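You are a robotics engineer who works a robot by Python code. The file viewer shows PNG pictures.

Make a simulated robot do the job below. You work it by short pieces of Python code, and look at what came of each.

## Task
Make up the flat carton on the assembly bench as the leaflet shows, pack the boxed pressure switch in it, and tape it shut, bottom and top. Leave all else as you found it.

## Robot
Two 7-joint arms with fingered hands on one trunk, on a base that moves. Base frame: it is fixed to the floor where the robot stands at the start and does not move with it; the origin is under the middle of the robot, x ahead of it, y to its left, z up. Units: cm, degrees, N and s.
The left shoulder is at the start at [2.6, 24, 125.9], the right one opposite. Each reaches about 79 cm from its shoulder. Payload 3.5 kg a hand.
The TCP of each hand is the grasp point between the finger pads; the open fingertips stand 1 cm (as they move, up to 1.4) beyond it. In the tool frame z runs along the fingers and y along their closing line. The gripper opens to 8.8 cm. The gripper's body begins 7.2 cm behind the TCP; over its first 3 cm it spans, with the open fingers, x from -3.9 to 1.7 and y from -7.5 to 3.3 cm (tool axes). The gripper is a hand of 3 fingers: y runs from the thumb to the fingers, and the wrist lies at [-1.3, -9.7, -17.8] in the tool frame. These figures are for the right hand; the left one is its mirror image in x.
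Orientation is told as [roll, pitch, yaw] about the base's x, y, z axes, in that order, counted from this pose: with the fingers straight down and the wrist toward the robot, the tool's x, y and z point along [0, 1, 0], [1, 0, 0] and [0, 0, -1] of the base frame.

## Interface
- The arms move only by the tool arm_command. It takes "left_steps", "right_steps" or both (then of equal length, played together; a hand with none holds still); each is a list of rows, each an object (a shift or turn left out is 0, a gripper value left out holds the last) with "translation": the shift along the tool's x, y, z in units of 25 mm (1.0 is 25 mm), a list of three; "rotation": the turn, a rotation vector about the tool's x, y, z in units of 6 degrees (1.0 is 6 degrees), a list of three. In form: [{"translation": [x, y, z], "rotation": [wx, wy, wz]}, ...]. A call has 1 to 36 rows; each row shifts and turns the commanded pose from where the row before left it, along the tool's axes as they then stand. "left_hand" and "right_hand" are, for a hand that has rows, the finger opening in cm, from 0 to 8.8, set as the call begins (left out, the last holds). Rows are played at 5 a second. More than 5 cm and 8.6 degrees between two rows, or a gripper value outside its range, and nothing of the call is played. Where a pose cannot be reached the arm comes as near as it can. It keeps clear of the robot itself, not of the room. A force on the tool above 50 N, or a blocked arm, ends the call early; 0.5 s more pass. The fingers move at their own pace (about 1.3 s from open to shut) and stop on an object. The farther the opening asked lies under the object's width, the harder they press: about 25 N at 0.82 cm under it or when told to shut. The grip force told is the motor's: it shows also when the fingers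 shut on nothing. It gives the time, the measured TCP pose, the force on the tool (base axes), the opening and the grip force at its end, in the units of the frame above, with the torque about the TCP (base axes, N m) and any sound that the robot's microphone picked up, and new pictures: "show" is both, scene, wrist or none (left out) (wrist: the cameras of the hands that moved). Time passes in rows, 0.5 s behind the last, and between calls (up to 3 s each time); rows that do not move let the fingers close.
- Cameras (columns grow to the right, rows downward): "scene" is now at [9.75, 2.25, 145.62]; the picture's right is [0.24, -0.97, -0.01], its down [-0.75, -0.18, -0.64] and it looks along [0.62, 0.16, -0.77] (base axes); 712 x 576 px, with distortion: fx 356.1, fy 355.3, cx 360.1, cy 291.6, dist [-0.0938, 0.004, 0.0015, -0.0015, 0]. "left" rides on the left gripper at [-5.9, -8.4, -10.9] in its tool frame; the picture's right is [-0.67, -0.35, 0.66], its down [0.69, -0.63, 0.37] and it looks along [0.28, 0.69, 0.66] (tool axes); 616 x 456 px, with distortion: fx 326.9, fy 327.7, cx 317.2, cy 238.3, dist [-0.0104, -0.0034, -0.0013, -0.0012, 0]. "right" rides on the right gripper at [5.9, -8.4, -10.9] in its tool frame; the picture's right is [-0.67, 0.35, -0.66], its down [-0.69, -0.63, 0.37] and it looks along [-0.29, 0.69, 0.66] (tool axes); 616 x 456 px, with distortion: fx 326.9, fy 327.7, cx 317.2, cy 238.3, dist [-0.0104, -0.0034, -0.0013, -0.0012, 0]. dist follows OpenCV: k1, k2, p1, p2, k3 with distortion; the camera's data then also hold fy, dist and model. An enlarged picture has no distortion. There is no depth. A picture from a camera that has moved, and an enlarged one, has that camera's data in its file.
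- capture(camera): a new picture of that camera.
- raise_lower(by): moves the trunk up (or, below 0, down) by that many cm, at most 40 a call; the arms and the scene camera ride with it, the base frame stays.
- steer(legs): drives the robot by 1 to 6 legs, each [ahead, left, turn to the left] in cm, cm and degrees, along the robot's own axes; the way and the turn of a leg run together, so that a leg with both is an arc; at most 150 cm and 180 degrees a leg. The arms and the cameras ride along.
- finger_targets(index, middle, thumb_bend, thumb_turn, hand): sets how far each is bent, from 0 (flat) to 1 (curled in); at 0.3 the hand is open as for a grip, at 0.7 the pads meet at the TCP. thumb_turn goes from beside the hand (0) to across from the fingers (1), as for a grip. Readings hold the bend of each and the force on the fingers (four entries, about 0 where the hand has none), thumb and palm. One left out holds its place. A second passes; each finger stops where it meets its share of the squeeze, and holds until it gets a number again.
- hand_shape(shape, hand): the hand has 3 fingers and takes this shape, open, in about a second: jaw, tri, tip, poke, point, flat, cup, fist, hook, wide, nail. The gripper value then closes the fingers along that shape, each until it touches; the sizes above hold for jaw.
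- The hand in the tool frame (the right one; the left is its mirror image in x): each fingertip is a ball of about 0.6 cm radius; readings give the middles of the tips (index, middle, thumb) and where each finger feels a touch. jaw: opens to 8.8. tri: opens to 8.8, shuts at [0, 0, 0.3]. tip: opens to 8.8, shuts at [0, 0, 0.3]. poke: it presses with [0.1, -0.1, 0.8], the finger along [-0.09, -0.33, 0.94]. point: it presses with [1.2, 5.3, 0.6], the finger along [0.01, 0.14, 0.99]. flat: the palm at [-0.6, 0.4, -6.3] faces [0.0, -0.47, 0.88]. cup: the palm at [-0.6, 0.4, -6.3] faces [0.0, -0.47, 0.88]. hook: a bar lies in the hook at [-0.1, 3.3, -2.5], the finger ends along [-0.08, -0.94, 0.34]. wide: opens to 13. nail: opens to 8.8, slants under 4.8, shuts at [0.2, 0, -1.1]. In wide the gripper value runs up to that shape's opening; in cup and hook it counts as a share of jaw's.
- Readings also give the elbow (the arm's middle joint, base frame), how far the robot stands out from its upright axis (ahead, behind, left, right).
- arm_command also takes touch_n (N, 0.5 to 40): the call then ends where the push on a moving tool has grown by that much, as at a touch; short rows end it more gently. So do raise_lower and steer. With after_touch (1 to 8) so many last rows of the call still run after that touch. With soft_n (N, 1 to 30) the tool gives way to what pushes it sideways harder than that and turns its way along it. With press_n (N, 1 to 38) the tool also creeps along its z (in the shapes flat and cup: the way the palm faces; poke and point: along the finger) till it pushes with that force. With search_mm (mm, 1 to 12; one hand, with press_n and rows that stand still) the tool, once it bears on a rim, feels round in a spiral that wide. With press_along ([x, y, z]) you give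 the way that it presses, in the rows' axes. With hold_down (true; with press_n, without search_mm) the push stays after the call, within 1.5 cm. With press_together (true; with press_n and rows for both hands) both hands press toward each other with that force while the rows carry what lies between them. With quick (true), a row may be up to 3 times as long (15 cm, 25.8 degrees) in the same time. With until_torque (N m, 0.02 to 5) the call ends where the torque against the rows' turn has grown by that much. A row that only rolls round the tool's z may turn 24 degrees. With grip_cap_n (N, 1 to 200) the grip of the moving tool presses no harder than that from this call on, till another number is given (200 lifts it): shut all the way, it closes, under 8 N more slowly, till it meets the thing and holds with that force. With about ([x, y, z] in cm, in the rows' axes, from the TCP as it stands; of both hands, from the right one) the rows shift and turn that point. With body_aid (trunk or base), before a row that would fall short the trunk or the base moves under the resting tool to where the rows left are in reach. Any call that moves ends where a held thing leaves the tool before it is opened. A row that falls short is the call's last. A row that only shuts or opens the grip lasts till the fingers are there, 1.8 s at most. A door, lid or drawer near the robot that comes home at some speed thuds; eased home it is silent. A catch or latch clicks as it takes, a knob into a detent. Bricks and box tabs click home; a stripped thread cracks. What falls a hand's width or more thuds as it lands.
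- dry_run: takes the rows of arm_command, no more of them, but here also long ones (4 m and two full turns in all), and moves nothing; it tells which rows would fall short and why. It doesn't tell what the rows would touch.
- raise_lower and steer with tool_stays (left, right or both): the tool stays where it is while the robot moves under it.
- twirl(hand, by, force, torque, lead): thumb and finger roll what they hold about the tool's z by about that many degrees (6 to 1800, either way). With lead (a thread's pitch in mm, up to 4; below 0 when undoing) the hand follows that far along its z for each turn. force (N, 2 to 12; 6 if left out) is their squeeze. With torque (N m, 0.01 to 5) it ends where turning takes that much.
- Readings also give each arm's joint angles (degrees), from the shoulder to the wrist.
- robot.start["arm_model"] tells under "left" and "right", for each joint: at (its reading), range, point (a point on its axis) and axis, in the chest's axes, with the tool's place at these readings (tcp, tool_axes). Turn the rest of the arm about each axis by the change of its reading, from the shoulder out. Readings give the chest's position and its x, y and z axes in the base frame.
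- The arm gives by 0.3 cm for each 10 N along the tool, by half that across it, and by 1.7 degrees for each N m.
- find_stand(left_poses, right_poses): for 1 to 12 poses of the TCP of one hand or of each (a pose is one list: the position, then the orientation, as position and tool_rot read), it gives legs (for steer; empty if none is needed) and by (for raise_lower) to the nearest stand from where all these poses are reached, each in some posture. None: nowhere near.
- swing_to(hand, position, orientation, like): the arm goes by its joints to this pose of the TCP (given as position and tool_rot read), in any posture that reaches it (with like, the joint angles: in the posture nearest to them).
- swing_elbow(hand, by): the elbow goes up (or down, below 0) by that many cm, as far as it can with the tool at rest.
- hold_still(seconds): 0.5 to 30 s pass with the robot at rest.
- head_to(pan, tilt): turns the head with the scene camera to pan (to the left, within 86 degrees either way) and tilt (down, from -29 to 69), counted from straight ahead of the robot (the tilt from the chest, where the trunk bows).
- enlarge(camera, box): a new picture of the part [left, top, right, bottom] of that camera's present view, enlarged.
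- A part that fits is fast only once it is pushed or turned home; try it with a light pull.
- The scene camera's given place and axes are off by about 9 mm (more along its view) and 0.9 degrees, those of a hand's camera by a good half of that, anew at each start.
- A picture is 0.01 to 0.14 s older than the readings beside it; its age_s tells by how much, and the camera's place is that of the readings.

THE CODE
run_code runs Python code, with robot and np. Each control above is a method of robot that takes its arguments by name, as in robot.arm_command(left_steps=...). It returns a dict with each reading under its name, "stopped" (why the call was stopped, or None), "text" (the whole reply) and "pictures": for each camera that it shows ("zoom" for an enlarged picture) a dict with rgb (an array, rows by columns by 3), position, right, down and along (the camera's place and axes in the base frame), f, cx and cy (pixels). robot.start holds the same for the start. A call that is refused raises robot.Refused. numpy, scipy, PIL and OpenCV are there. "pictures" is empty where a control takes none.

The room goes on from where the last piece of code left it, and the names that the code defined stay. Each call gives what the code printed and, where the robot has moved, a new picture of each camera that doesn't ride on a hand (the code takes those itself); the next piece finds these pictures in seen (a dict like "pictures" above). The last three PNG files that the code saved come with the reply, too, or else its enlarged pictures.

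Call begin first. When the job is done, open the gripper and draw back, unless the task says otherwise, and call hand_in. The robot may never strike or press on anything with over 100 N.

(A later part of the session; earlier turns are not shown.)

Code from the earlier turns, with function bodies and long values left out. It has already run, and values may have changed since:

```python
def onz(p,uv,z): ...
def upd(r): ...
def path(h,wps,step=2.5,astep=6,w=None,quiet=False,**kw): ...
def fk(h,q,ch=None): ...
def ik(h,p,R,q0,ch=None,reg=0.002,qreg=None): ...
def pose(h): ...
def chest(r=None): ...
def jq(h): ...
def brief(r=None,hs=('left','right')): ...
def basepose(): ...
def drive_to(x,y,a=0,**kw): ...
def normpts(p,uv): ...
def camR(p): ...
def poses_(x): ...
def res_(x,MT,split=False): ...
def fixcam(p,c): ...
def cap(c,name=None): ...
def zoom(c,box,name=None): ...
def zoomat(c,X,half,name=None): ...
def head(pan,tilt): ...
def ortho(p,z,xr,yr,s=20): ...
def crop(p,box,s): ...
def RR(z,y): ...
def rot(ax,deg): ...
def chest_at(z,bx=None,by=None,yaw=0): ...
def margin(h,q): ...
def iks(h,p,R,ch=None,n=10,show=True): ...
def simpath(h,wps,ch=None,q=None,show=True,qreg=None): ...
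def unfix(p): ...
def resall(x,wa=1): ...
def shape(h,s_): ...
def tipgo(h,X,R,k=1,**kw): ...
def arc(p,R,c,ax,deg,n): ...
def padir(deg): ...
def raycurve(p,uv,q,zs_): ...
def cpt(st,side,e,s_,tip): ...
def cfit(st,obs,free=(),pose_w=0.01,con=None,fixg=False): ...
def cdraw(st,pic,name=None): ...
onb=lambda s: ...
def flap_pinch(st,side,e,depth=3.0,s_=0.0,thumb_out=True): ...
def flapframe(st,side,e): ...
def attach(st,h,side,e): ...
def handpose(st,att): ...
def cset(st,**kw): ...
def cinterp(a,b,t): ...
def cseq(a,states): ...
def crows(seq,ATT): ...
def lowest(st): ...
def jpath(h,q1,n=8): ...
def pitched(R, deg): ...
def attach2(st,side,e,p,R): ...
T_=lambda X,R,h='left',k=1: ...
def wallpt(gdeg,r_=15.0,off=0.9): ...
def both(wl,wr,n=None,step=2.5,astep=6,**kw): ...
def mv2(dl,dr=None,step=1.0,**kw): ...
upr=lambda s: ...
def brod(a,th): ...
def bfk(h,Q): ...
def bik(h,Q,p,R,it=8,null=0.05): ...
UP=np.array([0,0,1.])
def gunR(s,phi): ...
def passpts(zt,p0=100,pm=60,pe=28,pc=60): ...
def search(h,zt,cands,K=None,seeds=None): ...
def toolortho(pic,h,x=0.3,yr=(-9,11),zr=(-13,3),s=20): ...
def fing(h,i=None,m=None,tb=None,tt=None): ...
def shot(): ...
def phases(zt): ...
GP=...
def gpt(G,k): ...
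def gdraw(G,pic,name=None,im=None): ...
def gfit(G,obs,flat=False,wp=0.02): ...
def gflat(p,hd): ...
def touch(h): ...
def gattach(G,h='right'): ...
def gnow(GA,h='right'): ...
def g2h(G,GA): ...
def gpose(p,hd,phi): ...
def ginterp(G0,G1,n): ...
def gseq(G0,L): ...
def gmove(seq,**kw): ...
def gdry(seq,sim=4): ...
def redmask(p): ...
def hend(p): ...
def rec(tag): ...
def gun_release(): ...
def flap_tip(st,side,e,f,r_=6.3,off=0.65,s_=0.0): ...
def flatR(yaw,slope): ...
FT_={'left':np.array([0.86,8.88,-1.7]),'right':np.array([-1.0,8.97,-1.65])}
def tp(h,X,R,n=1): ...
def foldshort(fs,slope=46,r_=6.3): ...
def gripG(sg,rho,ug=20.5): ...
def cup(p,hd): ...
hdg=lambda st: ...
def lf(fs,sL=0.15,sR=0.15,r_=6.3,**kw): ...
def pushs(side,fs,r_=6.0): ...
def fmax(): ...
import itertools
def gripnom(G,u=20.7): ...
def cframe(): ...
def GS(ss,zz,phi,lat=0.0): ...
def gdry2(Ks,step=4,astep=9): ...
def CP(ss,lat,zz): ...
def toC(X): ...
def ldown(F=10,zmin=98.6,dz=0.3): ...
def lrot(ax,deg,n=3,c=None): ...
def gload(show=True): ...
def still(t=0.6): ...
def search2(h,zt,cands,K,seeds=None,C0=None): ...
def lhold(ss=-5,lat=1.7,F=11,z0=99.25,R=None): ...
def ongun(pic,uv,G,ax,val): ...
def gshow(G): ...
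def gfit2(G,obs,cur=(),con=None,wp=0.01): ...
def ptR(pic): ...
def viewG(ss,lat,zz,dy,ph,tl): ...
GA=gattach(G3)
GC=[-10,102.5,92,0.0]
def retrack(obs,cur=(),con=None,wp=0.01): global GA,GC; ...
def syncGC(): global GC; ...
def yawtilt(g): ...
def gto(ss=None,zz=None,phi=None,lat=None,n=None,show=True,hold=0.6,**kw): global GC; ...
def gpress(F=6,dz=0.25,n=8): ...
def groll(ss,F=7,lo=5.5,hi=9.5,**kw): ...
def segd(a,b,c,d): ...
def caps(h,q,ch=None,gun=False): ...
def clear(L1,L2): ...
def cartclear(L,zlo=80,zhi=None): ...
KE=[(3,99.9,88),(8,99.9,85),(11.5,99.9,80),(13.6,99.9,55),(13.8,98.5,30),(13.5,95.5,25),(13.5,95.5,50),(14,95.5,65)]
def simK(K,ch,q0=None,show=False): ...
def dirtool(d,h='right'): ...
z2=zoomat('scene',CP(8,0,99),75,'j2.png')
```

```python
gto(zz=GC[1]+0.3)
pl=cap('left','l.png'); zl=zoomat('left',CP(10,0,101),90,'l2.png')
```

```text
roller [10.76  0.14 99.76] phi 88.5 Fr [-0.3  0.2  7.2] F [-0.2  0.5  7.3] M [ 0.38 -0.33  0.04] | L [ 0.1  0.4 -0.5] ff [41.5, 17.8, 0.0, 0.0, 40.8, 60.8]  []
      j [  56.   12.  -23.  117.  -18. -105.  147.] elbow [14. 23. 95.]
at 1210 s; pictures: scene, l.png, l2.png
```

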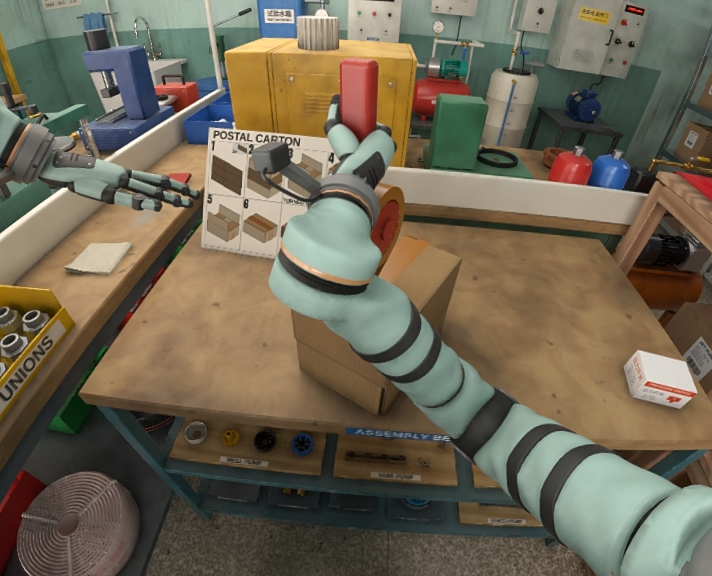

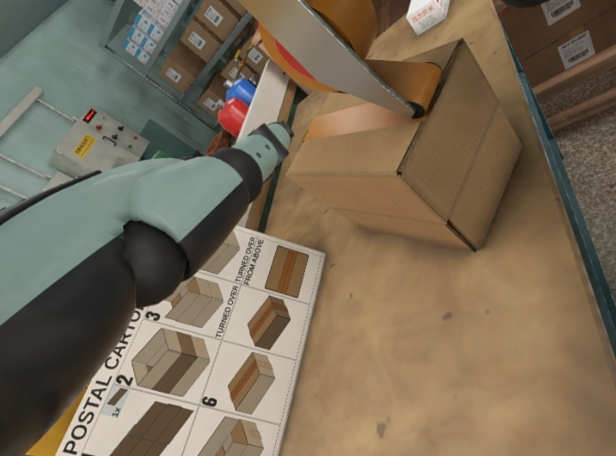

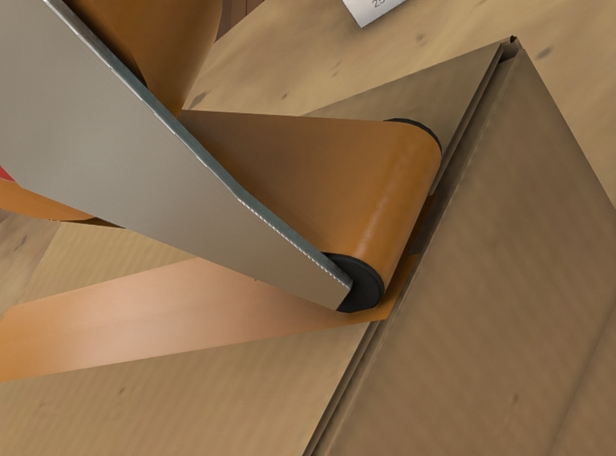

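```python
KE=[(11,100.1,88),(13.8,100.1,60),(14.2,99,35),(14.2,97.5,20),(13.5,97,10),(13.5,97,0)]
for st in ((10.2,11.7,114,22),(10.2,11.7,110,22),(6,12,110,22),(6,12,106,22)):
    ch=chest_at(st[2],st[0],st[1],st[3]); m,cc,out=simK(KE,ch); print(st,m,cc,out[-3].round(0),out[-2].round(0),out[-1].round(0))
r=gdry2(KE,4,9)
m,cc,out=simK(KE+[(14,95,40),(14,95,60)],chest())
for (ss,lat,yw,sl) in ((2,-4,-60,20),(2,-4,-75,20),(-1,-3,-60,20),(4,-5,-80,25),(4,-5,-60,35),(2,-3,-50,15)):
    w=tp('left',CP(ss,lat,99.3),flatR(yw,sl)); ql,e=ik('left',w[0],w[1],jq('left'))
    print((ss,lat,yw,sl),ql.round(0),round(e,2),[clear(caps('right',q,gun=True),caps('left',ql)) for q in (out[1],out[4],out[-1])])
```

```text
(10.2, 11.7, 114, 22) 17 (np.float64(4.7), 'fore') [ 49.  15. -68. 102. -90. -88. 149.] [  47.   17.  -69.   97. -101.  -85.  152.] [  46.   18.  -71.   91. -111.  -84.  155.]
(10.2, 11.7, 110, 22) 24 (np.float64(2.5), 'fore') [ 55.  17. -67. 109. -86. -84. 140.] [ 52.  19. -68. 105. -97. -80. 143.] [  50.   21.  -70.  101. -108.  -77.  146.]
(6, 12, 110, 22) 18 (np.float64(4.5), 'fore') [ 54.  20. -62. 106. -87. -81. 146.] [ 52.  21. -64. 101. -99. -79. 151.] [  51.   23.  -66.   97. -109.  -77.  154.]
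(6, 12, 106, 22) 26 (np.float64(2.6), 'fore') [ 60.  21. -60. 113. -82. -78. 137.] [ 57.  23. -62. 109. -95. -73. 142.] [  55.   25.  -64.  105. -106.  -71.  145.]
[1, 5, 8, 10, 12, 14] every row is in reach
right fingertips at the last pose, as now bent (base frame): [[34.3, 40.7, 99.9], [35.5, 40.3, 99.9], [30.6, 42.2, 101.9]]
(2, -4, -60, 20) [ 79.  19. -44.  63. 107. -78. -12.] 0.0 [(np.float64(1.2), 'roll', 'hand'), (np.float64(-1.1), 'roll', 'cam'), (np.float64(-1.0), 'roll', 'hand')]
(2, -4, -75, 20) [ 89.  10. -41.  32. 123. -91. -39.] 0.0 [(np.float64(3.7), 'roll', 'hand'), (np.float64(-1.0), 'fist', 'upper'), (np.float64(1.9), 'roll', 'hand')]
(-1, -3, -60, 20) [ 84.  13. -46.  53. 108. -76. -16.] 0.0 [(np.float64(0.5), 'roll', 'hand'), (np.float64(-0.8), 'roll', 'cam'), (np.float64(-1.3), 'roll', 'hand')]
(4, -5, -80, 25) [  94.    8.  -41.   23.  126. -100.  -42.] 0.01 [(np.float64(2.3), 'cam', 'upper'), (np.float64(-0.4), 'fist', 'upper'), (np.float64(1.4), 'cam', 'upper')]
(4, -5, -60, 35) [ 88.  19. -49.  59. 112. -93.  -1.] 0.0 [(np.float64(-0.3), 'roll', 'hand'), (np.float64(0.6), 'roll', 'cam'), (np.float64(-1.2), 'roll', 'hand')]
(2, -3, -50, 15) [ 71.  20. -42.  78.  90. -71.   4.] 0.0 [(np.float64(-0.3), 'roll', 'hand'), (np.float64(-5.4), 'roll', 'cam'), (np.float64(-3.4), 'roll', 'hand')]
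at 1210 s; pictures: scene
```

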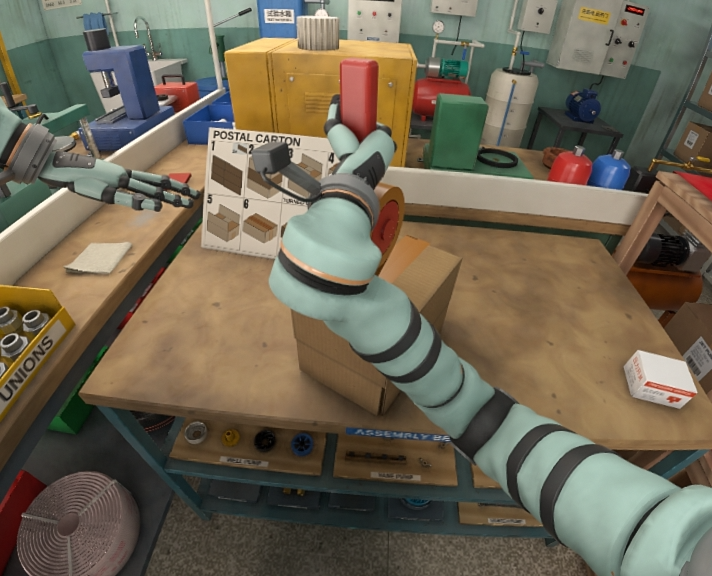

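```python
def caps(h,q,ch=None,gun=False):
    p,R,pts,_=fk(h,q,ch); sx=1 if h=='right' else -1
    L=[(pts[1],pts[3],6.5,'upper'),(pts[3],pts[5],5.5,'fore'),(pts[5],p+R@[0,-4.5,-11],4.5,'hand'),(p+R@[sx*5.9,-8.4,-10.9],p+R@[sx*3,-8,-14],2.6,'cam')]
    if gun:
        g=(p+R@GA[0],R@GA[1]); P=lambda *x:g[0]+g[1]@np.array(x,float)
        L+=[(P(3.3,16,0),P(3.3,28,0),2.2,'handle'),(P(3.4,10.6,0),P(8.6,10.6,0),3.4,'roll'),(P(6,8,0),P(6,13.2,0),3.4,'roll'),(p+R@[0,0,-4],p+R@[3,0,-3],4.2,'fist')]
    else: L+=[(p+R@[0,-4,-9],p+R@[0,0,-6],3.5,'palm'),(p+R@[0,0,-6],p+R@FT_[h],2.2,'fingers')]
    return L
KE2=[(13.8,100.1,60),(14.2,99,35),(13.5,97,15),(13.5,96,5),(13.5,95,40),(14,95,60)]
res=[]
for st in itertools.product((10,14,18),(16,22,28),(110,116),(-10,0,10)):
    ch=chest_at(st[2],st[0],st[1],st[3]); m,cc,out=simK(KE2,ch)
    if m<8 or cc[0]<2.5: continue
    Lr=[caps('right',q,ch,gun=True) for q in out[1:]]
    for (ss,lat,yw,sl) in ((0,-4,-75,20),(0,-4,-90,20),(-4,-4,-75,20),(3,-5,-100,20)):
        w=tp('left',CP(ss,lat,99.3),flatR(yw,sl)); ql,e=ik('left',w[0],w[1],[70,45,-35,70,130,-90,-15],ch,reg=0.01,qreg=[70,55,-35,70,130,-90,-15])
        if e>0.5 or ql[3]<38: continue
        Ll=caps('left',ql,ch); c2=min(clear(L,Ll) for L in Lr)
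        res.append((min(c2[0],cc[0]+2,m/2),st,(ss,lat,yw,sl),m,cc,c2,ql.round(0),fk('left',ql,ch)[2][3].round(0)))
for r_ in sorted(res,key=lambda x:-x[0])[:10]: print(r_[1:])
```

```text
((18, 22, 116, 0), (0, -4, -90, 20), 12, (np.float64(7.2), 'fore'), (np.float64(7.0), 'fist', 'upper'), array([ 68.,  36., -42.,  77., 122., -85., -22.]), array([ 52.,  56., 107.]))
((18, 22, 116, 0), (-4, -4, -75, 20), 12, (np.float64(7.2), 'fore'), (np.float64(6.3), 'roll', 'cam'), array([ 69.,  35., -44.,  82., 106., -75.,  -6.]), array([ 52.,  55., 107.]))
((18, 22, 116, 0), (3, -5, -100, 20), 12, (np.float64(7.2), 'fore'), (np.float64(6.7), 'roll', 'fingers'), array([ 69.,  36., -41.,  73., 131., -96., -30.]), array([ 52.,  56., 107.]))
((14, 22, 110, 0), (0, -4, -90, 20), 18, (np.float64(6.5), 'fore'), (np.float64(5.9), 'fist', 'upper'), array([ 80.,  36., -41.,  70., 128., -92., -19.]), array([ 51.,  54., 105.]))
((14, 22, 110, 0), (3, -5, -100, 20), 18, (np.float64(6.5), 'fore'), (np.float64(5.9), 'fist', 'upper'), array([  81.,   37.,  -39.,   65.,  137., -103.,  -27.]), array([ 51.,  54., 105.]))
((18, 22, 110, 0), (3, -5, -100, 20), 13, (np.float64(3.8), 'fore'), (np.float64(5.8), 'fist', 'upper'), array([ 76.,  42., -40.,  80., 136., -98., -21.]), array([ 54.,  57., 104.]))
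((14, 22, 110, 0), (-4, -4, -75, 20), 18, (np.float64(6.5), 'fore'), (np.float64(5.7), 'fist', 'upper'), array([ 80.,  36., -43.,  75., 113., -81.,  -5.]), array([ 51.,  54., 105.]))
((18, 22, 110, 0), (0, -4, -90, 20), 13, (np.float64(3.8), 'fore'), (np.float64(5.7), 'fist', 'upper'), array([ 76.,  41., -41.,  84., 126., -89., -13.]), array([ 54.,  57., 104.]))
((18, 22, 110, 0), (-4, -4, -75, 20), 13, (np.float64(3.8), 'fore'), (np.float64(5.5), 'fist', 'upper'), array([ 77.,  40., -43.,  88., 110., -80.,   3.]), array([ 54.,  56., 104.]))
((14, 22, 110, 10), (0, -4, -90, 20), 10, (np.float64(3.7), 'upper'), (np.float64(5.0), 'fist', 'upper'), array([ 90.,  19., -42.,  51., 128., -96., -28.]), array([ 48.,  50., 107.]))
at 1210 s; pictures: none, as the robot has not moved
```

```python
gto(zz=GC[1]+1.1); gto(12.0,100.8,70)
drive_to(10.5,13,11,tool_stays='both'); drive_to(12,17.5,11,tool_stays='both'); print(jq('right'))
drive_to(15,22,0,tool_stays='both'); gload(); syncGC()
upd(robot.raise_lower(by=112-chest()[0][2],tool_stays='both')); brief(); print(GC,cartclear(caps('right',jq('right'),gun=True)))
head(-5,42)
```

```text
roller [ 10.68   0.1  100.71] phi 87.9 Fr [-0.1  0.1  0.2] F [-0.5  0.8  0.2] M [0.01 0.01 0.05] | L [-0.6  0.9  0.3] ff [40.5, 17.4, 0.0, 0.0, 40.9, 59.5]  []
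      j [  57.   12.  -23.  117.  -18. -105.  147.] elbow [14. 23. 96.]
roller [ 11.46  -0.14 100.63] phi 69.1 Fr [0.  0.  0.9] F [-0.   0.1  0.9] M [ 0.04  0.01 -0.02] | L [-0.9  0.9 -0.4] ff [39.5, 17.1, 0.0, 0.1, 40.3, 59.3]  []
      j [  58.   16.  -40.  119.  -33. -105.  148.] elbow [12. 23. 96.]
base (array([10.34, 13.13]), 11.100000000000001) None
base (array([11.84, 17.57]), 10.899999999999999) None
[  57.6   13.9  -43.   122.4  -30.6 -101.   147. ]
base (array([15.27, 21.87]), 0.09999999999999964) None
roller [ 11.35   0.33 100.84] phi 69.3 Fr [ 0.  -0.2  0.9] F [-0.3 -0.7  0.8] M [ 0.01  0.01 -0.01] | L [ 0.4 -0.3  1. ] ff [38.8, 16.6, 0.0, 0.1, 38.7, 56.9]  []
t=1224.5 stopped=None
 left: p=[ 61.31  45.43 110.55] rpy=[  0.2  -8.1 -60. ] F=[-0.1  0.   0.8] M=[ 0.01 -0.01  0.01] w=0.0 g=0.1 ff=[0.0, 0.0, 0.1, 0.0, 0.0, 0.0] j=[ 59  82 -17 112 136 -86  12] elb=[ 37.  72. 114.]
 right: p=[ 61.57  24.22 123.08] rpy=[104.  -33.4 -65.9] F=[ 0.3 -0.3 -4.3] M=[0.19 0.   0.04] w=2.98 g=75.2 ff=[38.7, 16.4, 0.1, 0.1, 38.7, 56.8] j=[ 61   8 -45 127 -27 -99 142] elb=[48.  1. 94.]
  > stops so far: 2, the hardest at 52 N
[np.float64(11.347485524445553), np.float64(100.84427700318466), np.float64(69.30337970052435), np.float64(0.33315177220755143)] (np.float64(5.5), 'fore')
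at 1226 s; pictures: scene
```

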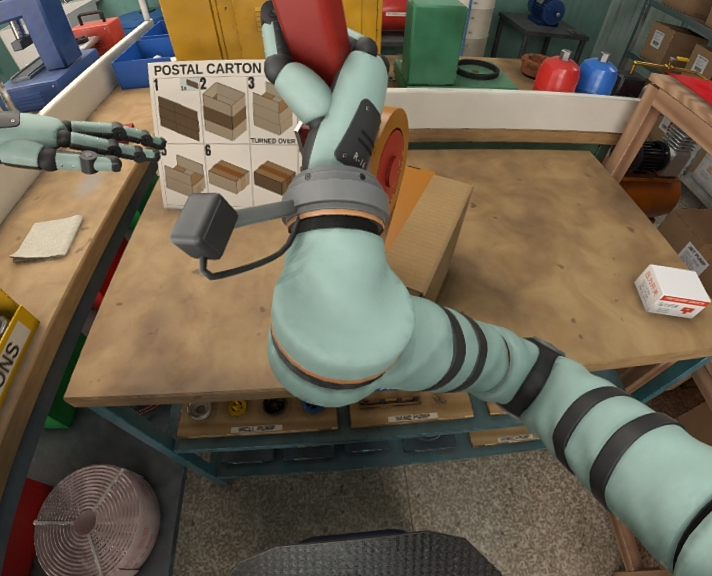

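```python
gto(14.5,101.3,50,lat=0); gto(15.5,101,30); gto(15.8,100,15)
print(cartclear(caps('right',jq('right'),gun=True)),clear(caps('right',jq('right'),gun=True),caps('left',jq('left'))))
pl=cap('left','l.png'); zl=zoomat('left',CP(15,0,99),100,'l2.png'); gdraw(gnow(GA),zl,'d.png')
```

```text
roller [ 14.46  -0.14 101.2 ] phi 50.2 Fr [ 0.3 -0.1  0.8] F [ 1.1 -0.1  0.4] M [ 0.01  0.05 -0.02] | L [ 0.1 -0.3  0.3] ff [38.2, 16.2, 0.1, 0.1, 37.8, 56.4]  []
      j [  66.    9.  -64.  126.  -44. -102.  143.] elbow [14. 22. 95.]
roller [ 15.59  -0.02 100.75] phi 30.2 Fr [-0.3  0.  -0. ] F [-0.3 -0.6 -0.2] M [0.01 0.04 0.  ] | L [0.4 0.3 0.4] ff [37.7, 16.0, 0.0, 0.1, 37.7, 56.6]  []
      j [  70.   12.  -81.  123.  -59. -102.  143.] elbow [13. 22. 97.]
roller [15.67  0.05 99.55] phi 15.0 Fr [-0.6  0.2 -0.1] F [-0.7  0.5  0.2] M [ 0.01  0.04 -0.01] | L [-0.3  0.4  0.1] ff [37.1, 15.8, 0.1, 0.1, 37.8, 56.4]  []
      j [  73.   13.  -93.  116.  -70. -103.  145.] elbow [12. 22. 97.]
(np.float64(5.1), 'fore') (np.float64(7.2), 'handle', 'upper')
at 1234 s; pictures: scene, l.png, l2.png, d.png
```

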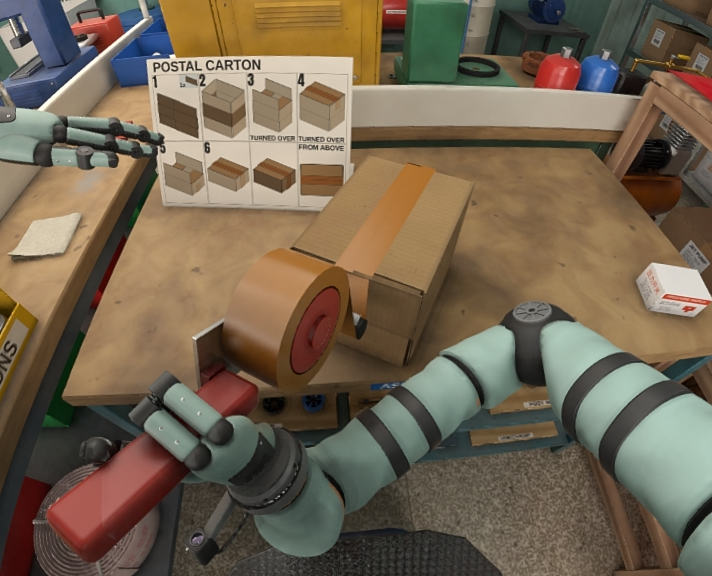

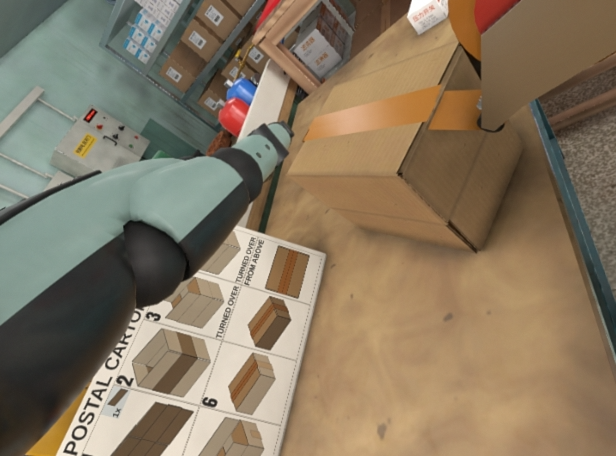

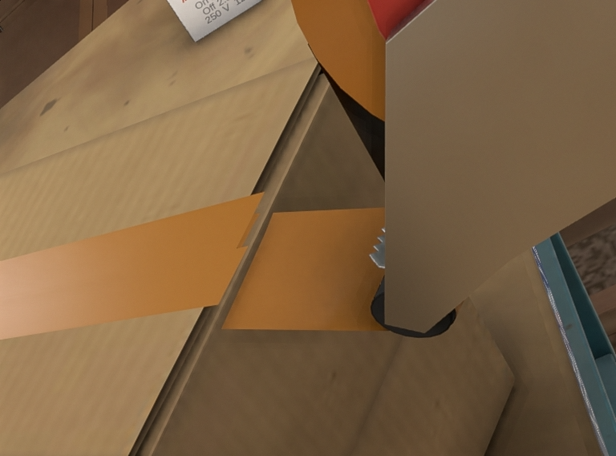

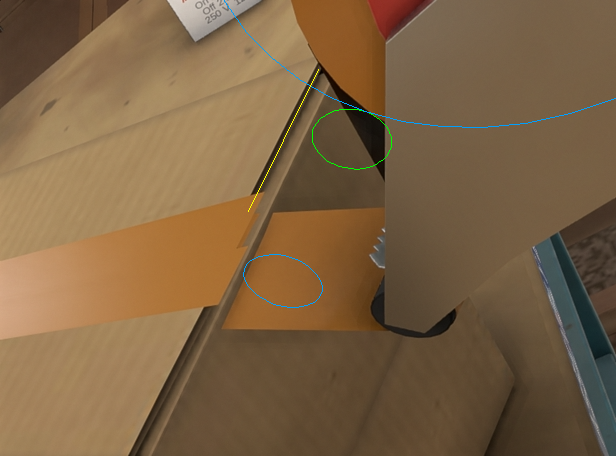

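```python
z3=zoom('scene',[170,220,410,414],'j3.png'); gdraw(gnow(GA),z3,'d.png'); pr2=cap('right','r.png')
```

```text
at 1234 s; pictures: j3.png, d.png, r.png
```

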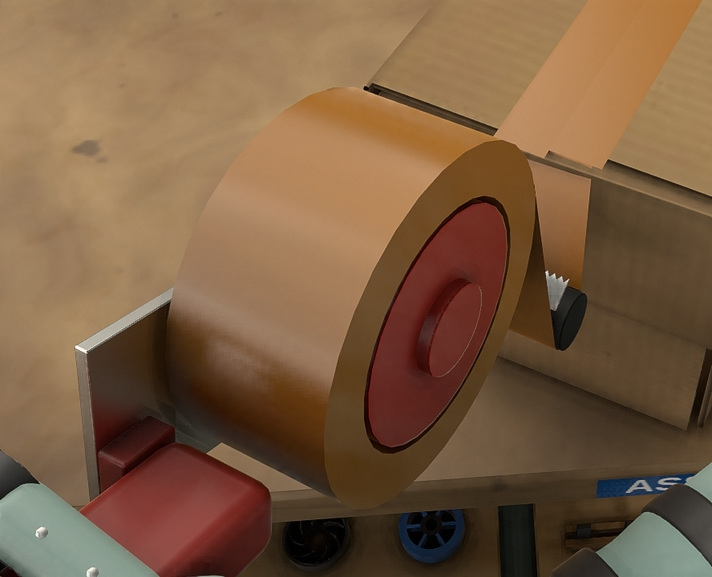

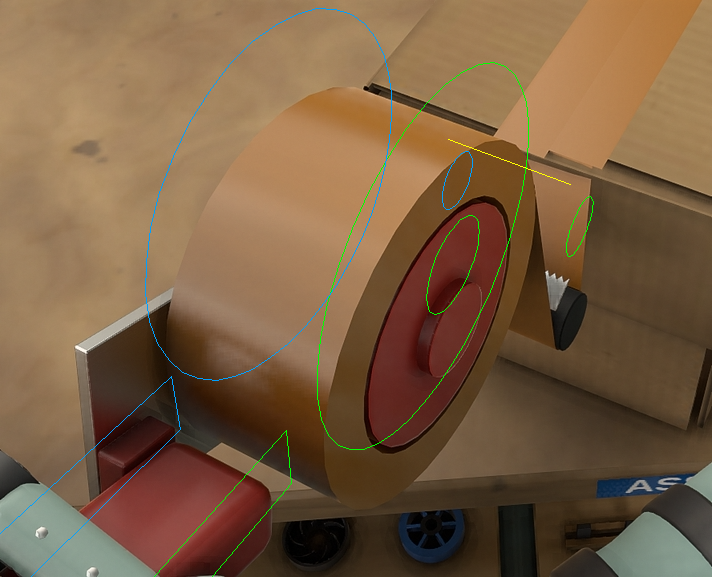

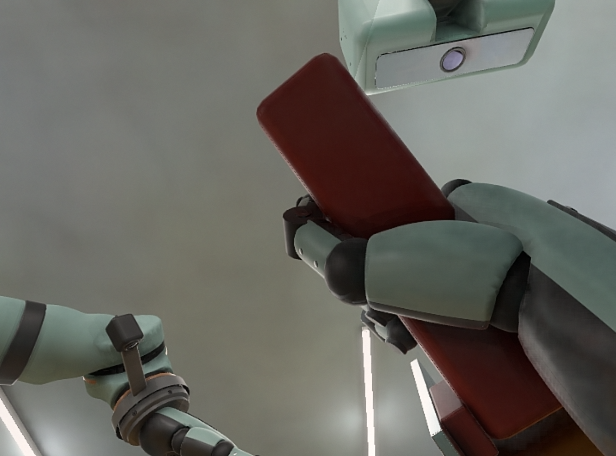

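```python
print(hend(pr2)); GP['plateo']=[7.1,17.9,-3.0]
G=gfit2(gnow(GA),[(z3,(572,319),'roller'),(z3,(456,329),'hub'),(z3,(76,349),'plateo'),(zl,(413,313),'rollerb'),(zl,(387,42),'pk'),(pr2,hend(pr2),'heR')],wp=0.003); gdraw(G,z3,'d.png'); gdraw(G,zl,'d2.png')
GA=gattach(G); syncGC(); print(GA,GC); still(3); gload(); print(hend(cap('right','r.png')))
print([toC(onz(z3,uv,98.72))[:2].round(2).tolist() for uv in ((364,88),(494,138),(549,153),(601,168))])
```

```text
[301.    95.29]
res [ 0.07  0.35  0.02 -0.18  0.17 -0.2  -0.06  0.01 -0.41  0.14 -0.31 -0.57] d [-0.5  -0.02  0.28  4.58  9.62 -1.69]
roller [18.06  1.   96.41] phi 25.6 axis yaw -2.0 tilt 1.9
(array([-17.72, -10.58, -10.37]), array([[-0.42,  0.9 , -0.09],
       [ 0.75,  0.4 ,  0.53],
       [ 0.51,  0.16, -0.84]])) [np.float64(18.05613395479583), np.float64(96.41279283891566), np.float64(25.575775365922116), np.float64(0.9978869702875747)]
roller [18.06  1.   96.41] phi 25.6 Fr [0.2 0.1 0.2] F [-0.3  0.   0.7] M [ 0.02 -0.02 -0.02] | L [ 0.2 -0.3  0.7] ff [37.1, 15.8, 0.0, 0.0, 37.7, 56.4]  []
[297.8   96.82]
[[12.26, -9.03], [12.42, -2.62], [12.18, -0.2], [12.0, 2.07]]
at 1237 s; pictures: scene, d.png, d2.png, r.png
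```

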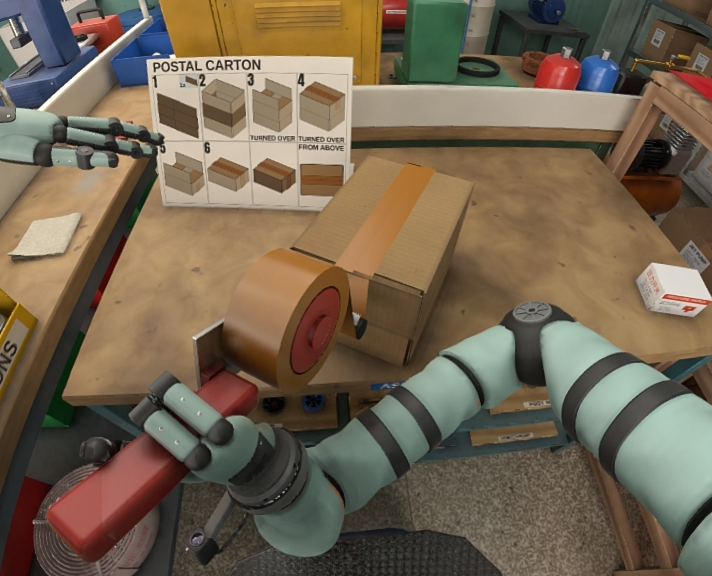

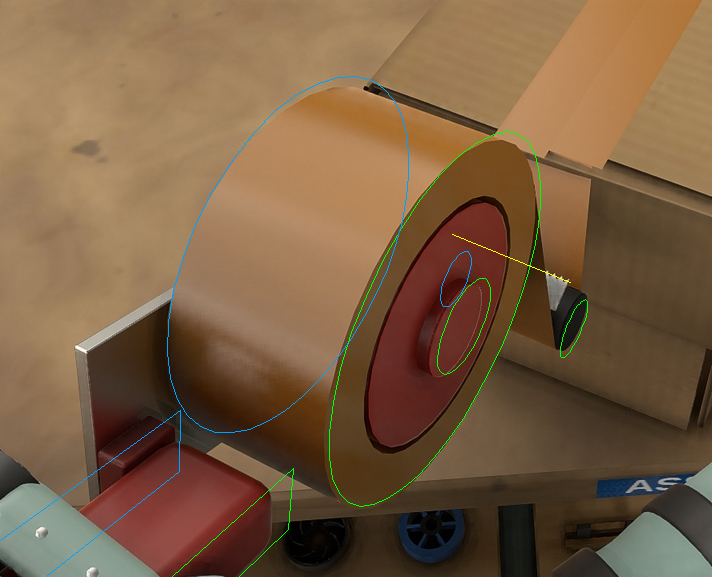

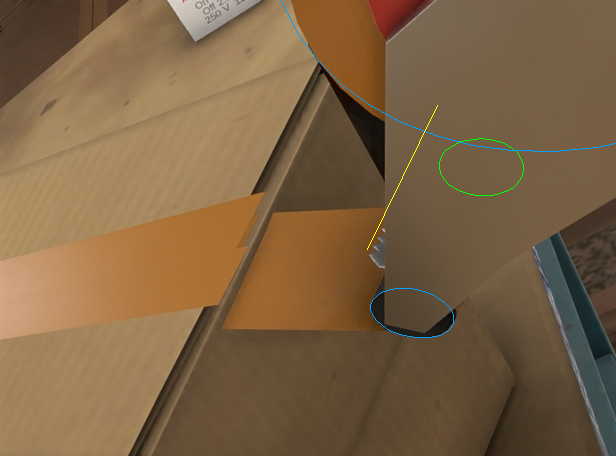

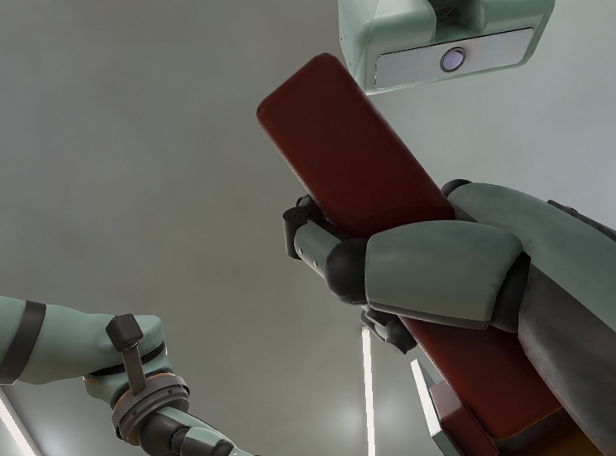

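```python
m,cc,out=simK([(17,97,20),(15,97,10),(13.5,97,5),(13.5,97,-5),(13.5,97,-15)],chest(),show=True)
for q in out: print(fk('right',q)[2][5].round(0),fk('right',q)[2][3].round(0))
RH2=flatR(-90,16)
w=tp('left',CP(0,-3.5,99.3),RH2); ql,e=ik('left',w[0],w[1],jq('left')); print(ql.round(0),e,[clear(caps('right',q,gun=True),caps('left',ql)) for q in (jq('right'),out[2],out[-1])])
path('left',[(tp('left',CP(0,-8,106),RH2)[0]+[0,4,0],RH2),tp('left',CP(0,-3.5,100.2),RH2)[:2]],step=2)
ldown(14,zmin=98.6,dz=0.3)
print(clear(caps('right',jq('right'),gun=True),caps('left',jq('left'))))
```

```text
(17, 97, 20) [ 66.  15. -89. 113. -85. -91. 147.] (np.float64(6.1), 'fore') 0.0
(15, 97, 10) [  62.   18.  -87.  108. -100.  -83.  151.] (np.float64(6.1), 'fore') 0.0
(13.5, 97, 5) [  58.   20.  -84.  106. -111.  -79.  155.] (np.float64(5.8), 'fore') 0.0
(13.5, 97, -5) [  56.   21.  -84.  101. -122.  -77.  158.] (np.float64(5.1), 'fore') 0.0
(13.5, 97, -15) [  56.   22.  -85.   96. -133.  -76.  161.] (np.float64(3.9), 'fore') 0.0
[39. 26. 92.] [48. -1. 95.]
[42. 24. 90.] [47. -4. 93.]
[44. 23. 88.] [46. -5. 92.]
[45. 22. 86.] [46. -6. 92.]
[47. 21. 84.] [45. -6. 92.]
[ 72.  34. -35.  75. 123. -90. -20.] 0.0012304553633930948 [(np.float64(4.2), 'fist', 'upper'), (np.float64(6.2), 'fist', 'upper'), (np.float64(10.2), 'fist', 'upper')]
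t=1240.7 stopped=None
 left: p=[72.29 25.   96.63] rpy=[  0.1 -11.7 -90. ] F=[-0.3 -0.5 -0.4] M=[ 0.01 -0.   -0.03] w=0.0 g=0.0 ff=[0.1, 0.1, 0.1, 0.0, 0.0, 0.0] j=[ 73  34 -35  75 124 -91 -19] elb=[ 51.  54. 104.]
  > stops so far: 2, the hardest at 52 N
[-0.26 -3.72 99.76] [0.24 0.67 0.4 ] [0.1, 0.0, 0.0, 0.0, 0.1, 0.1]
[-0.16 -3.61 99.51] [0.75 1.17 0.5 ] [0.0, 0.0, 0.0, 0.0, 0.0, 0.1]
[-0.24 -3.63 99.29] [0.4  0.94 1.2 ] [0.0, 1.3, 0.0, 0.0, 0.0, 0.0]
[-0.34 -3.39 99.23] [-0.65 -0.17  3.5 ] [0.3, 2.9, 0.0, 0.0, 0.1, 0.1]
[-0.23 -3.59 99.25] [ 1.02 -0.    6.3 ] [1.4, 5.4, 0.0, 0.0, 0.0, 0.0]
[-0.27 -3.5  99.27] [-0.2   0.04 10.6 ] [3.1, 7.1, 0.2, 0.1, 0.0, 0.0]
[-0.24 -3.35 99.3 ] [ 1.14  0.07 12.2 ] [1.5, 10.8, 0.1, 0.1, 0.0, 0.0]
[-0.11 -3.59 99.13] [ 0.45 -0.81 16.1 ] [3.6, 12.9, 0.1, 0.1, 0.0, 0.0]
(np.float64(4.3), 'fist', 'upper')
at 1252 s; pictures: scene
```

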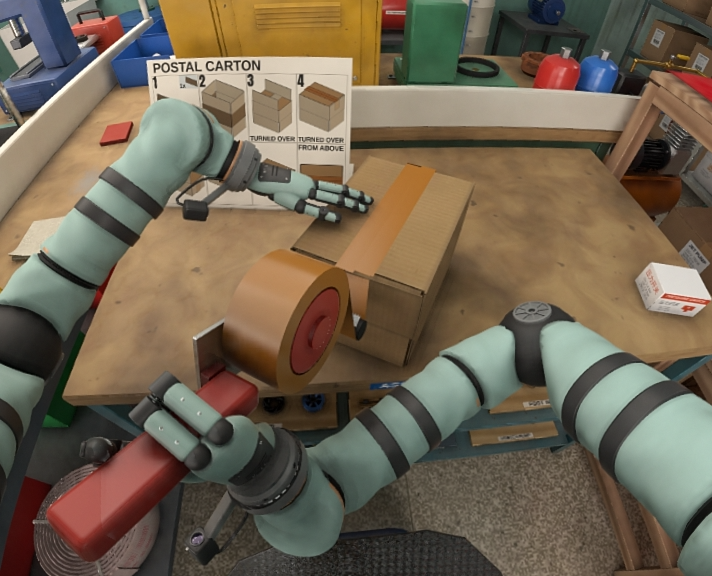

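```python
gto(16.5,96.8,12,lat=0.2); gto(15,96.8,2,lat=0.0); print(cartclear(caps('right',jq('right'),gun=True)))
z1=zoomat('scene',CP(14,0,96),60,'j1.png'); gdraw(gnow(GA),z1,'j1.png')
for k in range(7):
    f=gto(GC[0]-0.45)
    if f[0]>5.5: break
z2=zoomat('scene',CP(14,0,96),60,'j2.png')
```

```text
roller [16.65  0.19 96.69] phi 12.3 Fr [ 0.3 -0.   0.3] F [ 0.5 -0.  -0.2] M [0.04 0.04 0.  ] | L [ 0.1 -0.4 18.5] ff [36.9, 15.8, 0.1, 0.0, 37.7, 56.2]  []
      j [  77.   14. -100.  109.  -76. -102.  146.] elbow [11. 22. 99.]
roller [15.07  0.1  96.72] phi 2.3 Fr [ 0.6 -0.1  0. ] F [ 0.8  0.2 -0.3] M [ 0.01 -0.03 -0.01] | L [-1.6  1.3 19. ] ff [36.6, 15.6, 0.0, 0.0, 37.4, 55.8]  []
      j [  79.   16. -105.  104.  -81. -102.  147.] elbow [ 10.  22. 100.]
(np.float64(3.3), 'fore')
roller [14.55 -0.13 96.76] phi 2.3 Fr [-0.6  0.3 -0.2] F [-0.9  0.1  0.5] M [ 0.02 -0.03 -0.04] | L [-1.2  0.4 18.3] ff [36.5, 15.7, 0.1, 0.0, 37.2, 55.8]  []
      j [  79.   16. -104.  104.  -81. -102.  148.] elbow [ 10.  22. 101.]
roller [14.25  0.14 96.74] phi 2.2 Fr [-0.6  0.  -0.2] F [-1.  -0.4  0.8] M [ 0.01 -0.03  0.02] | L [-2.3  1.  18.7] ff [36.5, 15.6, 0.0, 0.1, 37.3, 55.8]  []
      j [  79.   17. -105.  104.  -81. -103.  149.] elbow [ 10.  22. 101.]
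  > ['heard: rip']
roller [13.79  0.24 96.64] phi 2.9 Fr [ 4.9 -0.4  0.3] F [ 4.8 -0.2  0.8] M [ 0.05 -0.3  -0.19] | L [-1.4  1.  18.7] ff [38.1, 16.5, 0.1, 0.0, 38.7, 57.5]  []
      j [  79.   17. -104.  104.  -81. -103.  149.] elbow [ 10.  23. 101.]
  > ['heard: rip']
roller [13.63  0.21 96.62] phi 3.1 Fr [10.  -0.7  0.1] F [ 9.7 -0.6  1.3] M [ 0.01 -0.71 -0.43] | L [-2.7  0.8 18.5] ff [40.8, 17.3, 0.1, 0.0, 40.7, 59.9]  []
      j [  79.   18. -104.  104.  -81. -103.  150.] elbow [ 10.  23. 100.]
at 1263 s; pictures: scene, j1.png, j2.png
```

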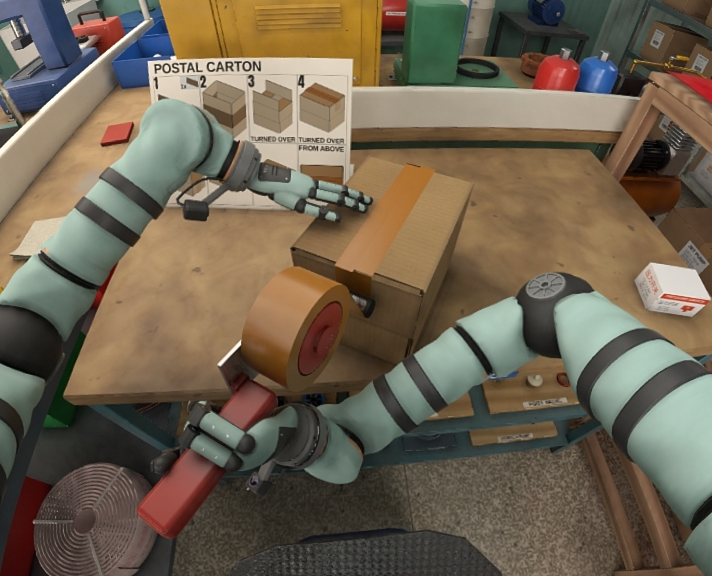

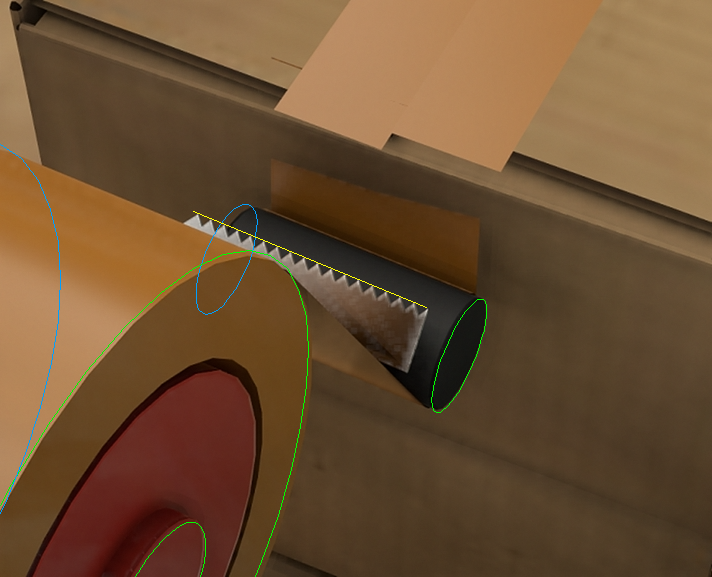

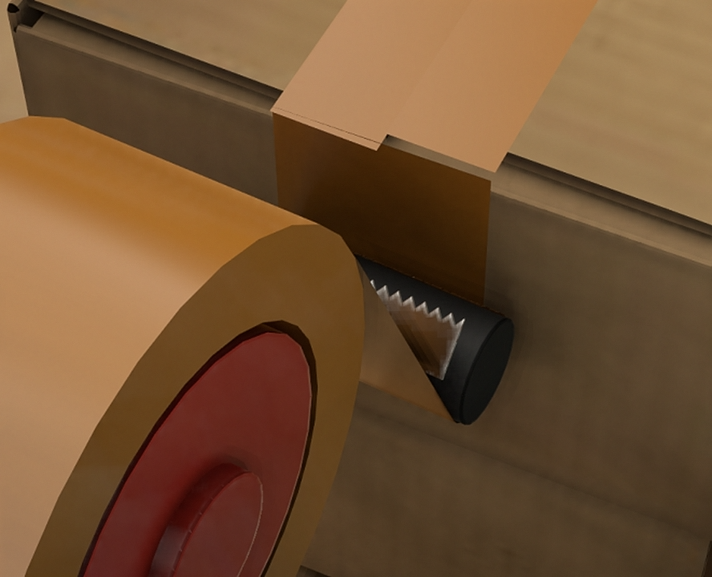

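```python
gto(GC[0]+0.2)
for k in range(3):
    f=gto(zz=GC[1]-0.8)
    if f[0]<5.5: gto(GC[0]-0.2)
z2=zoomat('scene',CP(14,0,95),60,'j2.png')
```

```text
roller [13.6   0.06 96.58] phi 3.0 Fr [ 6.9 -0.3 -0.4] F [ 6.8 -0.4  0.1] M [ 0.02 -0.58 -0.32] | L [-2.9  0.7 18.8] ff [40.5, 16.9, 0.0, 0.0, 41.2, 60.0]  []
      j [  79.   18. -104.  103.  -81. -103.  150.] elbow [ 10.  22. 101.]
roller [13.6   0.19 95.93] phi 2.9 Fr [ 7.9 -0.3  0.4] F [ 7.7 -0.   1.4] M [ 0.09 -0.5  -0.36] | L [-2.7  0.4 18.2] ff [40.1, 16.5, 0.0, 0.0, 40.8, 59.7]  []
      j [  78.   17. -104.  102.  -82. -104.  150.] elbow [ 10.  23. 100.]
roller [13.69  0.27 95.04] phi 2.9 Fr [8.3 0.  0.3] F [8.  0.5 1.6] M [ 0.07 -0.54 -0.48] | L [-3.3  0.6 19. ] ff [39.9, 16.2, 0.0, 0.1, 40.8, 59.6]  []
      j [  77.   17. -105.  101.  -82. -104.  151.] elbow [ 10.  23. 100.]
roller [13.47  0.27 94.2 ] phi 2.9 Fr [ 8.4 -0.3  0.2] F [8.3 0.4 1.3] M [ 0.1  -0.59 -0.39] | L [-3.   0.5 20.3] ff [40.2, 16.5, 0.0, 0.0, 40.5, 59.4]  []
      j [  76.   16. -105.   99.  -83. -105.  152.] elbow [11. 23. 99.]
at 1268 s; pictures: scene, j2.png
```

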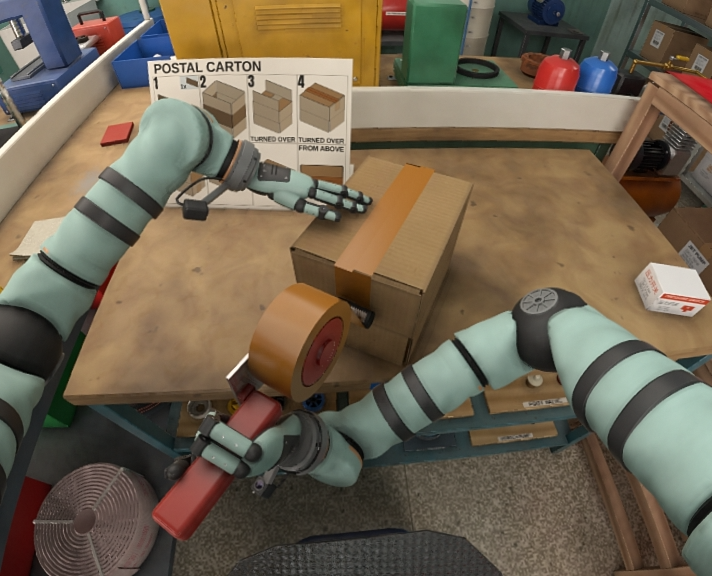

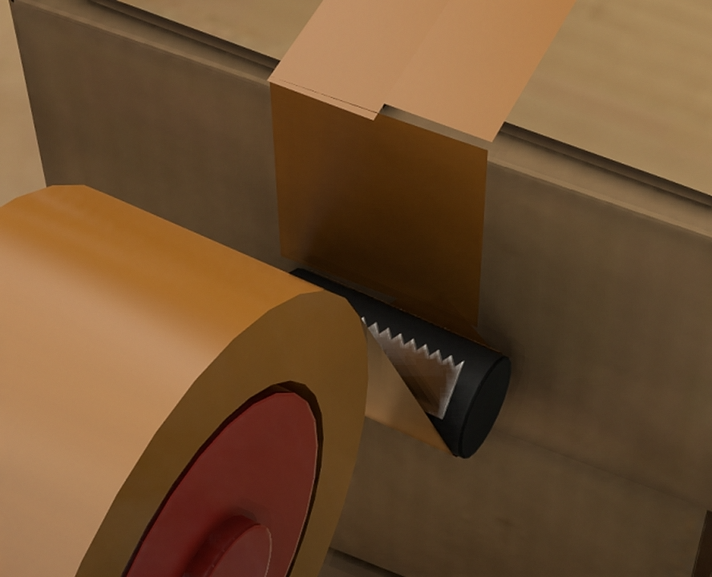

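```python
gto(GC[0]+0.6)
G=retrack([(z2,(485,406),'roller'),(z2,(463,363),'blade')],[(z2,(366,340),'rp'),(z2,(320,292),'rp'),(z2,(50,186),'rm')],con=lambda g:[(toC(g[0])[0]-13.9)*1.0,(yawtilt(g)[0]+1)*0.1]); print(GC)
m,cc,out=simK([(GC[0],GC[1],ph) for ph in (20,35,50,60,70)],chest(),show=True)
print([clear(caps('right',q,gun=True),caps('left',jq('left'))) for q in out])
```

```text
roller [13.91  0.08 94.5 ] phi 2.1 Fr [ 0.8 -0.3  0.2] F [ 0.5 -0.6  0.7] M [ 0.01 -0.03  0.01] | L [-1.7  0.5 18.4] ff [38.3, 15.9, 0.0, 0.0, 39.1, 57.6]  []
      j [  77.   16. -106.  100.  -83. -104.  151.] elbow [11. 23. 99.]
res [-0.12  0.01  0.01 -0.11  0.05 -0.18  0.11  0.36  0.23 -0.05  0.29  0.49
 -0.31] d [-0.17 -0.29  0.92  6.34  2.27 -1.35]
roller [14.39  0.51 93.49] phi 7.4 axis yaw -4.1 tilt -3.0
[np.float64(14.389793844277852), np.float64(93.49259708694402), np.float64(7.422330828035968), np.float64(0.5120736363843049)]
(np.float64(14.389793844277852), np.float64(93.49259708694402), 20) [ 66.  20. -92. 107. -90. -91. 156.] (np.float64(5.5), 'fore') 0.0
(np.float64(14.389793844277852), np.float64(93.49259708694402), 35) [ 55.  18. -77. 113. -89. -81. 157.] (np.float64(7.4), 'fore') 0.0
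(np.float64(14.389793844277852), np.float64(93.49259708694402), 50) [ 47.  14. -65. 118. -84. -72. 154.] (np.float64(8.5), 'fore') 0.0
(np.float64(14.389793844277852), np.float64(93.49259708694402), 60) [ 42.  10. -57. 120. -79. -66. 151.] (np.float64(8.9), 'fore') 0.0
(np.float64(14.389793844277852), np.float64(93.49259708694402), 70) [ 39.   5. -49. 121. -71. -62. 146.] (np.float64(8.8), 'fore') 0.0
[(np.float64(6.1), 'fist', 'upper'), (np.float64(8.2), 'fist', 'upper'), (np.float64(8.0), 'roll', 'palm'), (np.float64(7.0), 'roll', 'palm'), (np.float64(6.1), 'roll', 'palm')]
at 1270 s; pictures: scene, r.png
```

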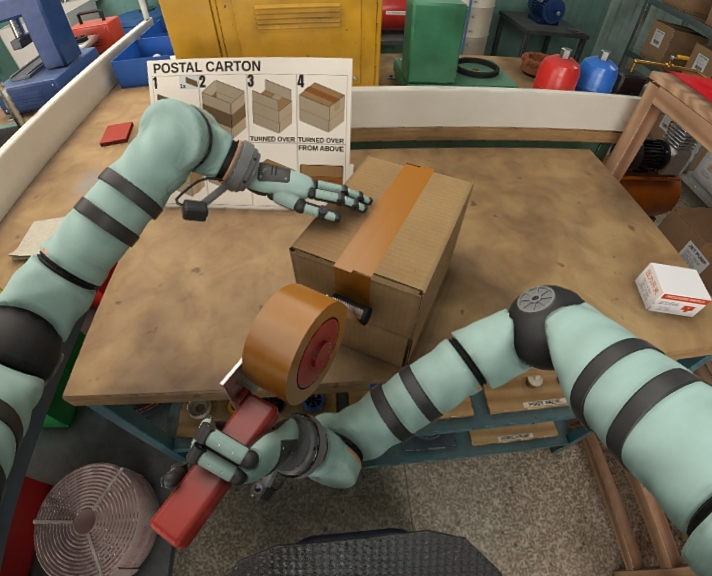

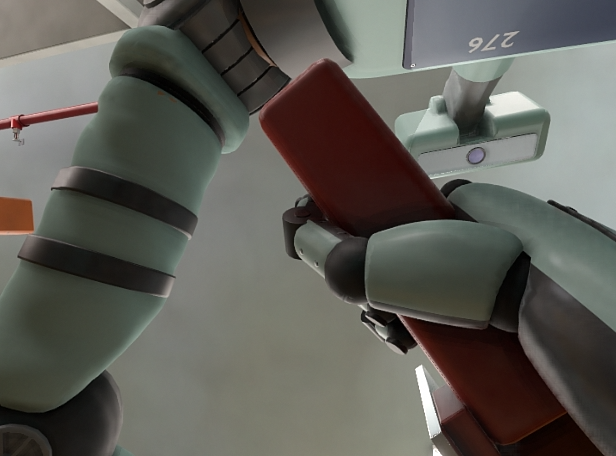

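```python
for ph in (20,32,42,48):
    f=gto(phi=ph)
    if f[0]>4: gto(GC[0]+0.4)
z2=zoomat('scene',CP(14,0,95),60,'j2.png'); gdraw(gnow(GA),z2,'d.png')
```

```text
roller [14.42  0.3  93.58] phi 19.8 Fr [ 0.1 -0.1  0.1] F [0.1 0.3 0.3] M [ 0.02 -0.01  0.04] | L [-1.6  0.2 19.1] ff [37.9, 15.8, 0.0, 0.1, 38.8, 57.1]  []
      j [  74.   17.  -99.  106.  -77. -105.  154.] elbow [10. 24. 98.]
roller [14.48  0.37 93.65] phi 31.8 Fr [0.3 0.1 0.5] F [-0.1  0.3  1. ] M [ 0.07  0.01 -0.01] | L [-1.1  0.5 18.8] ff [37.6, 15.7, 0.0, 0.0, 38.4, 56.7]  []
      j [  71.   18.  -91.  111.  -71. -104.  156.] elbow [11. 25. 97.]
roller [14.36  0.51 93.55] phi 41.9 Fr [0.1 0.1 0.6] F [0.2 0.6 0.6] M [0.06 0.06 0.  ] | L [-1.3  0.7 18.4] ff [37.2, 15.5, 0.0, 0.0, 38.1, 56.2]  []
      j [  69.   19.  -85.  115.  -64. -103.  157.] elbow [11. 25. 97.]
roller [14.31  0.37 93.51] phi 48.0 Fr [-0.2  0.3  0.1] F [-1.3  0.5  0.7] M [0.08 0.02 0.  ] | L [-1.1  1.  18.5] ff [37.0, 15.5, 0.0, 0.1, 37.8, 55.7]  []
      j [  67.   19.  -81.  117.  -60. -103.  158.] elbow [11. 26. 96.]
at 1278 s; pictures: scene, j2.png, d.png
```

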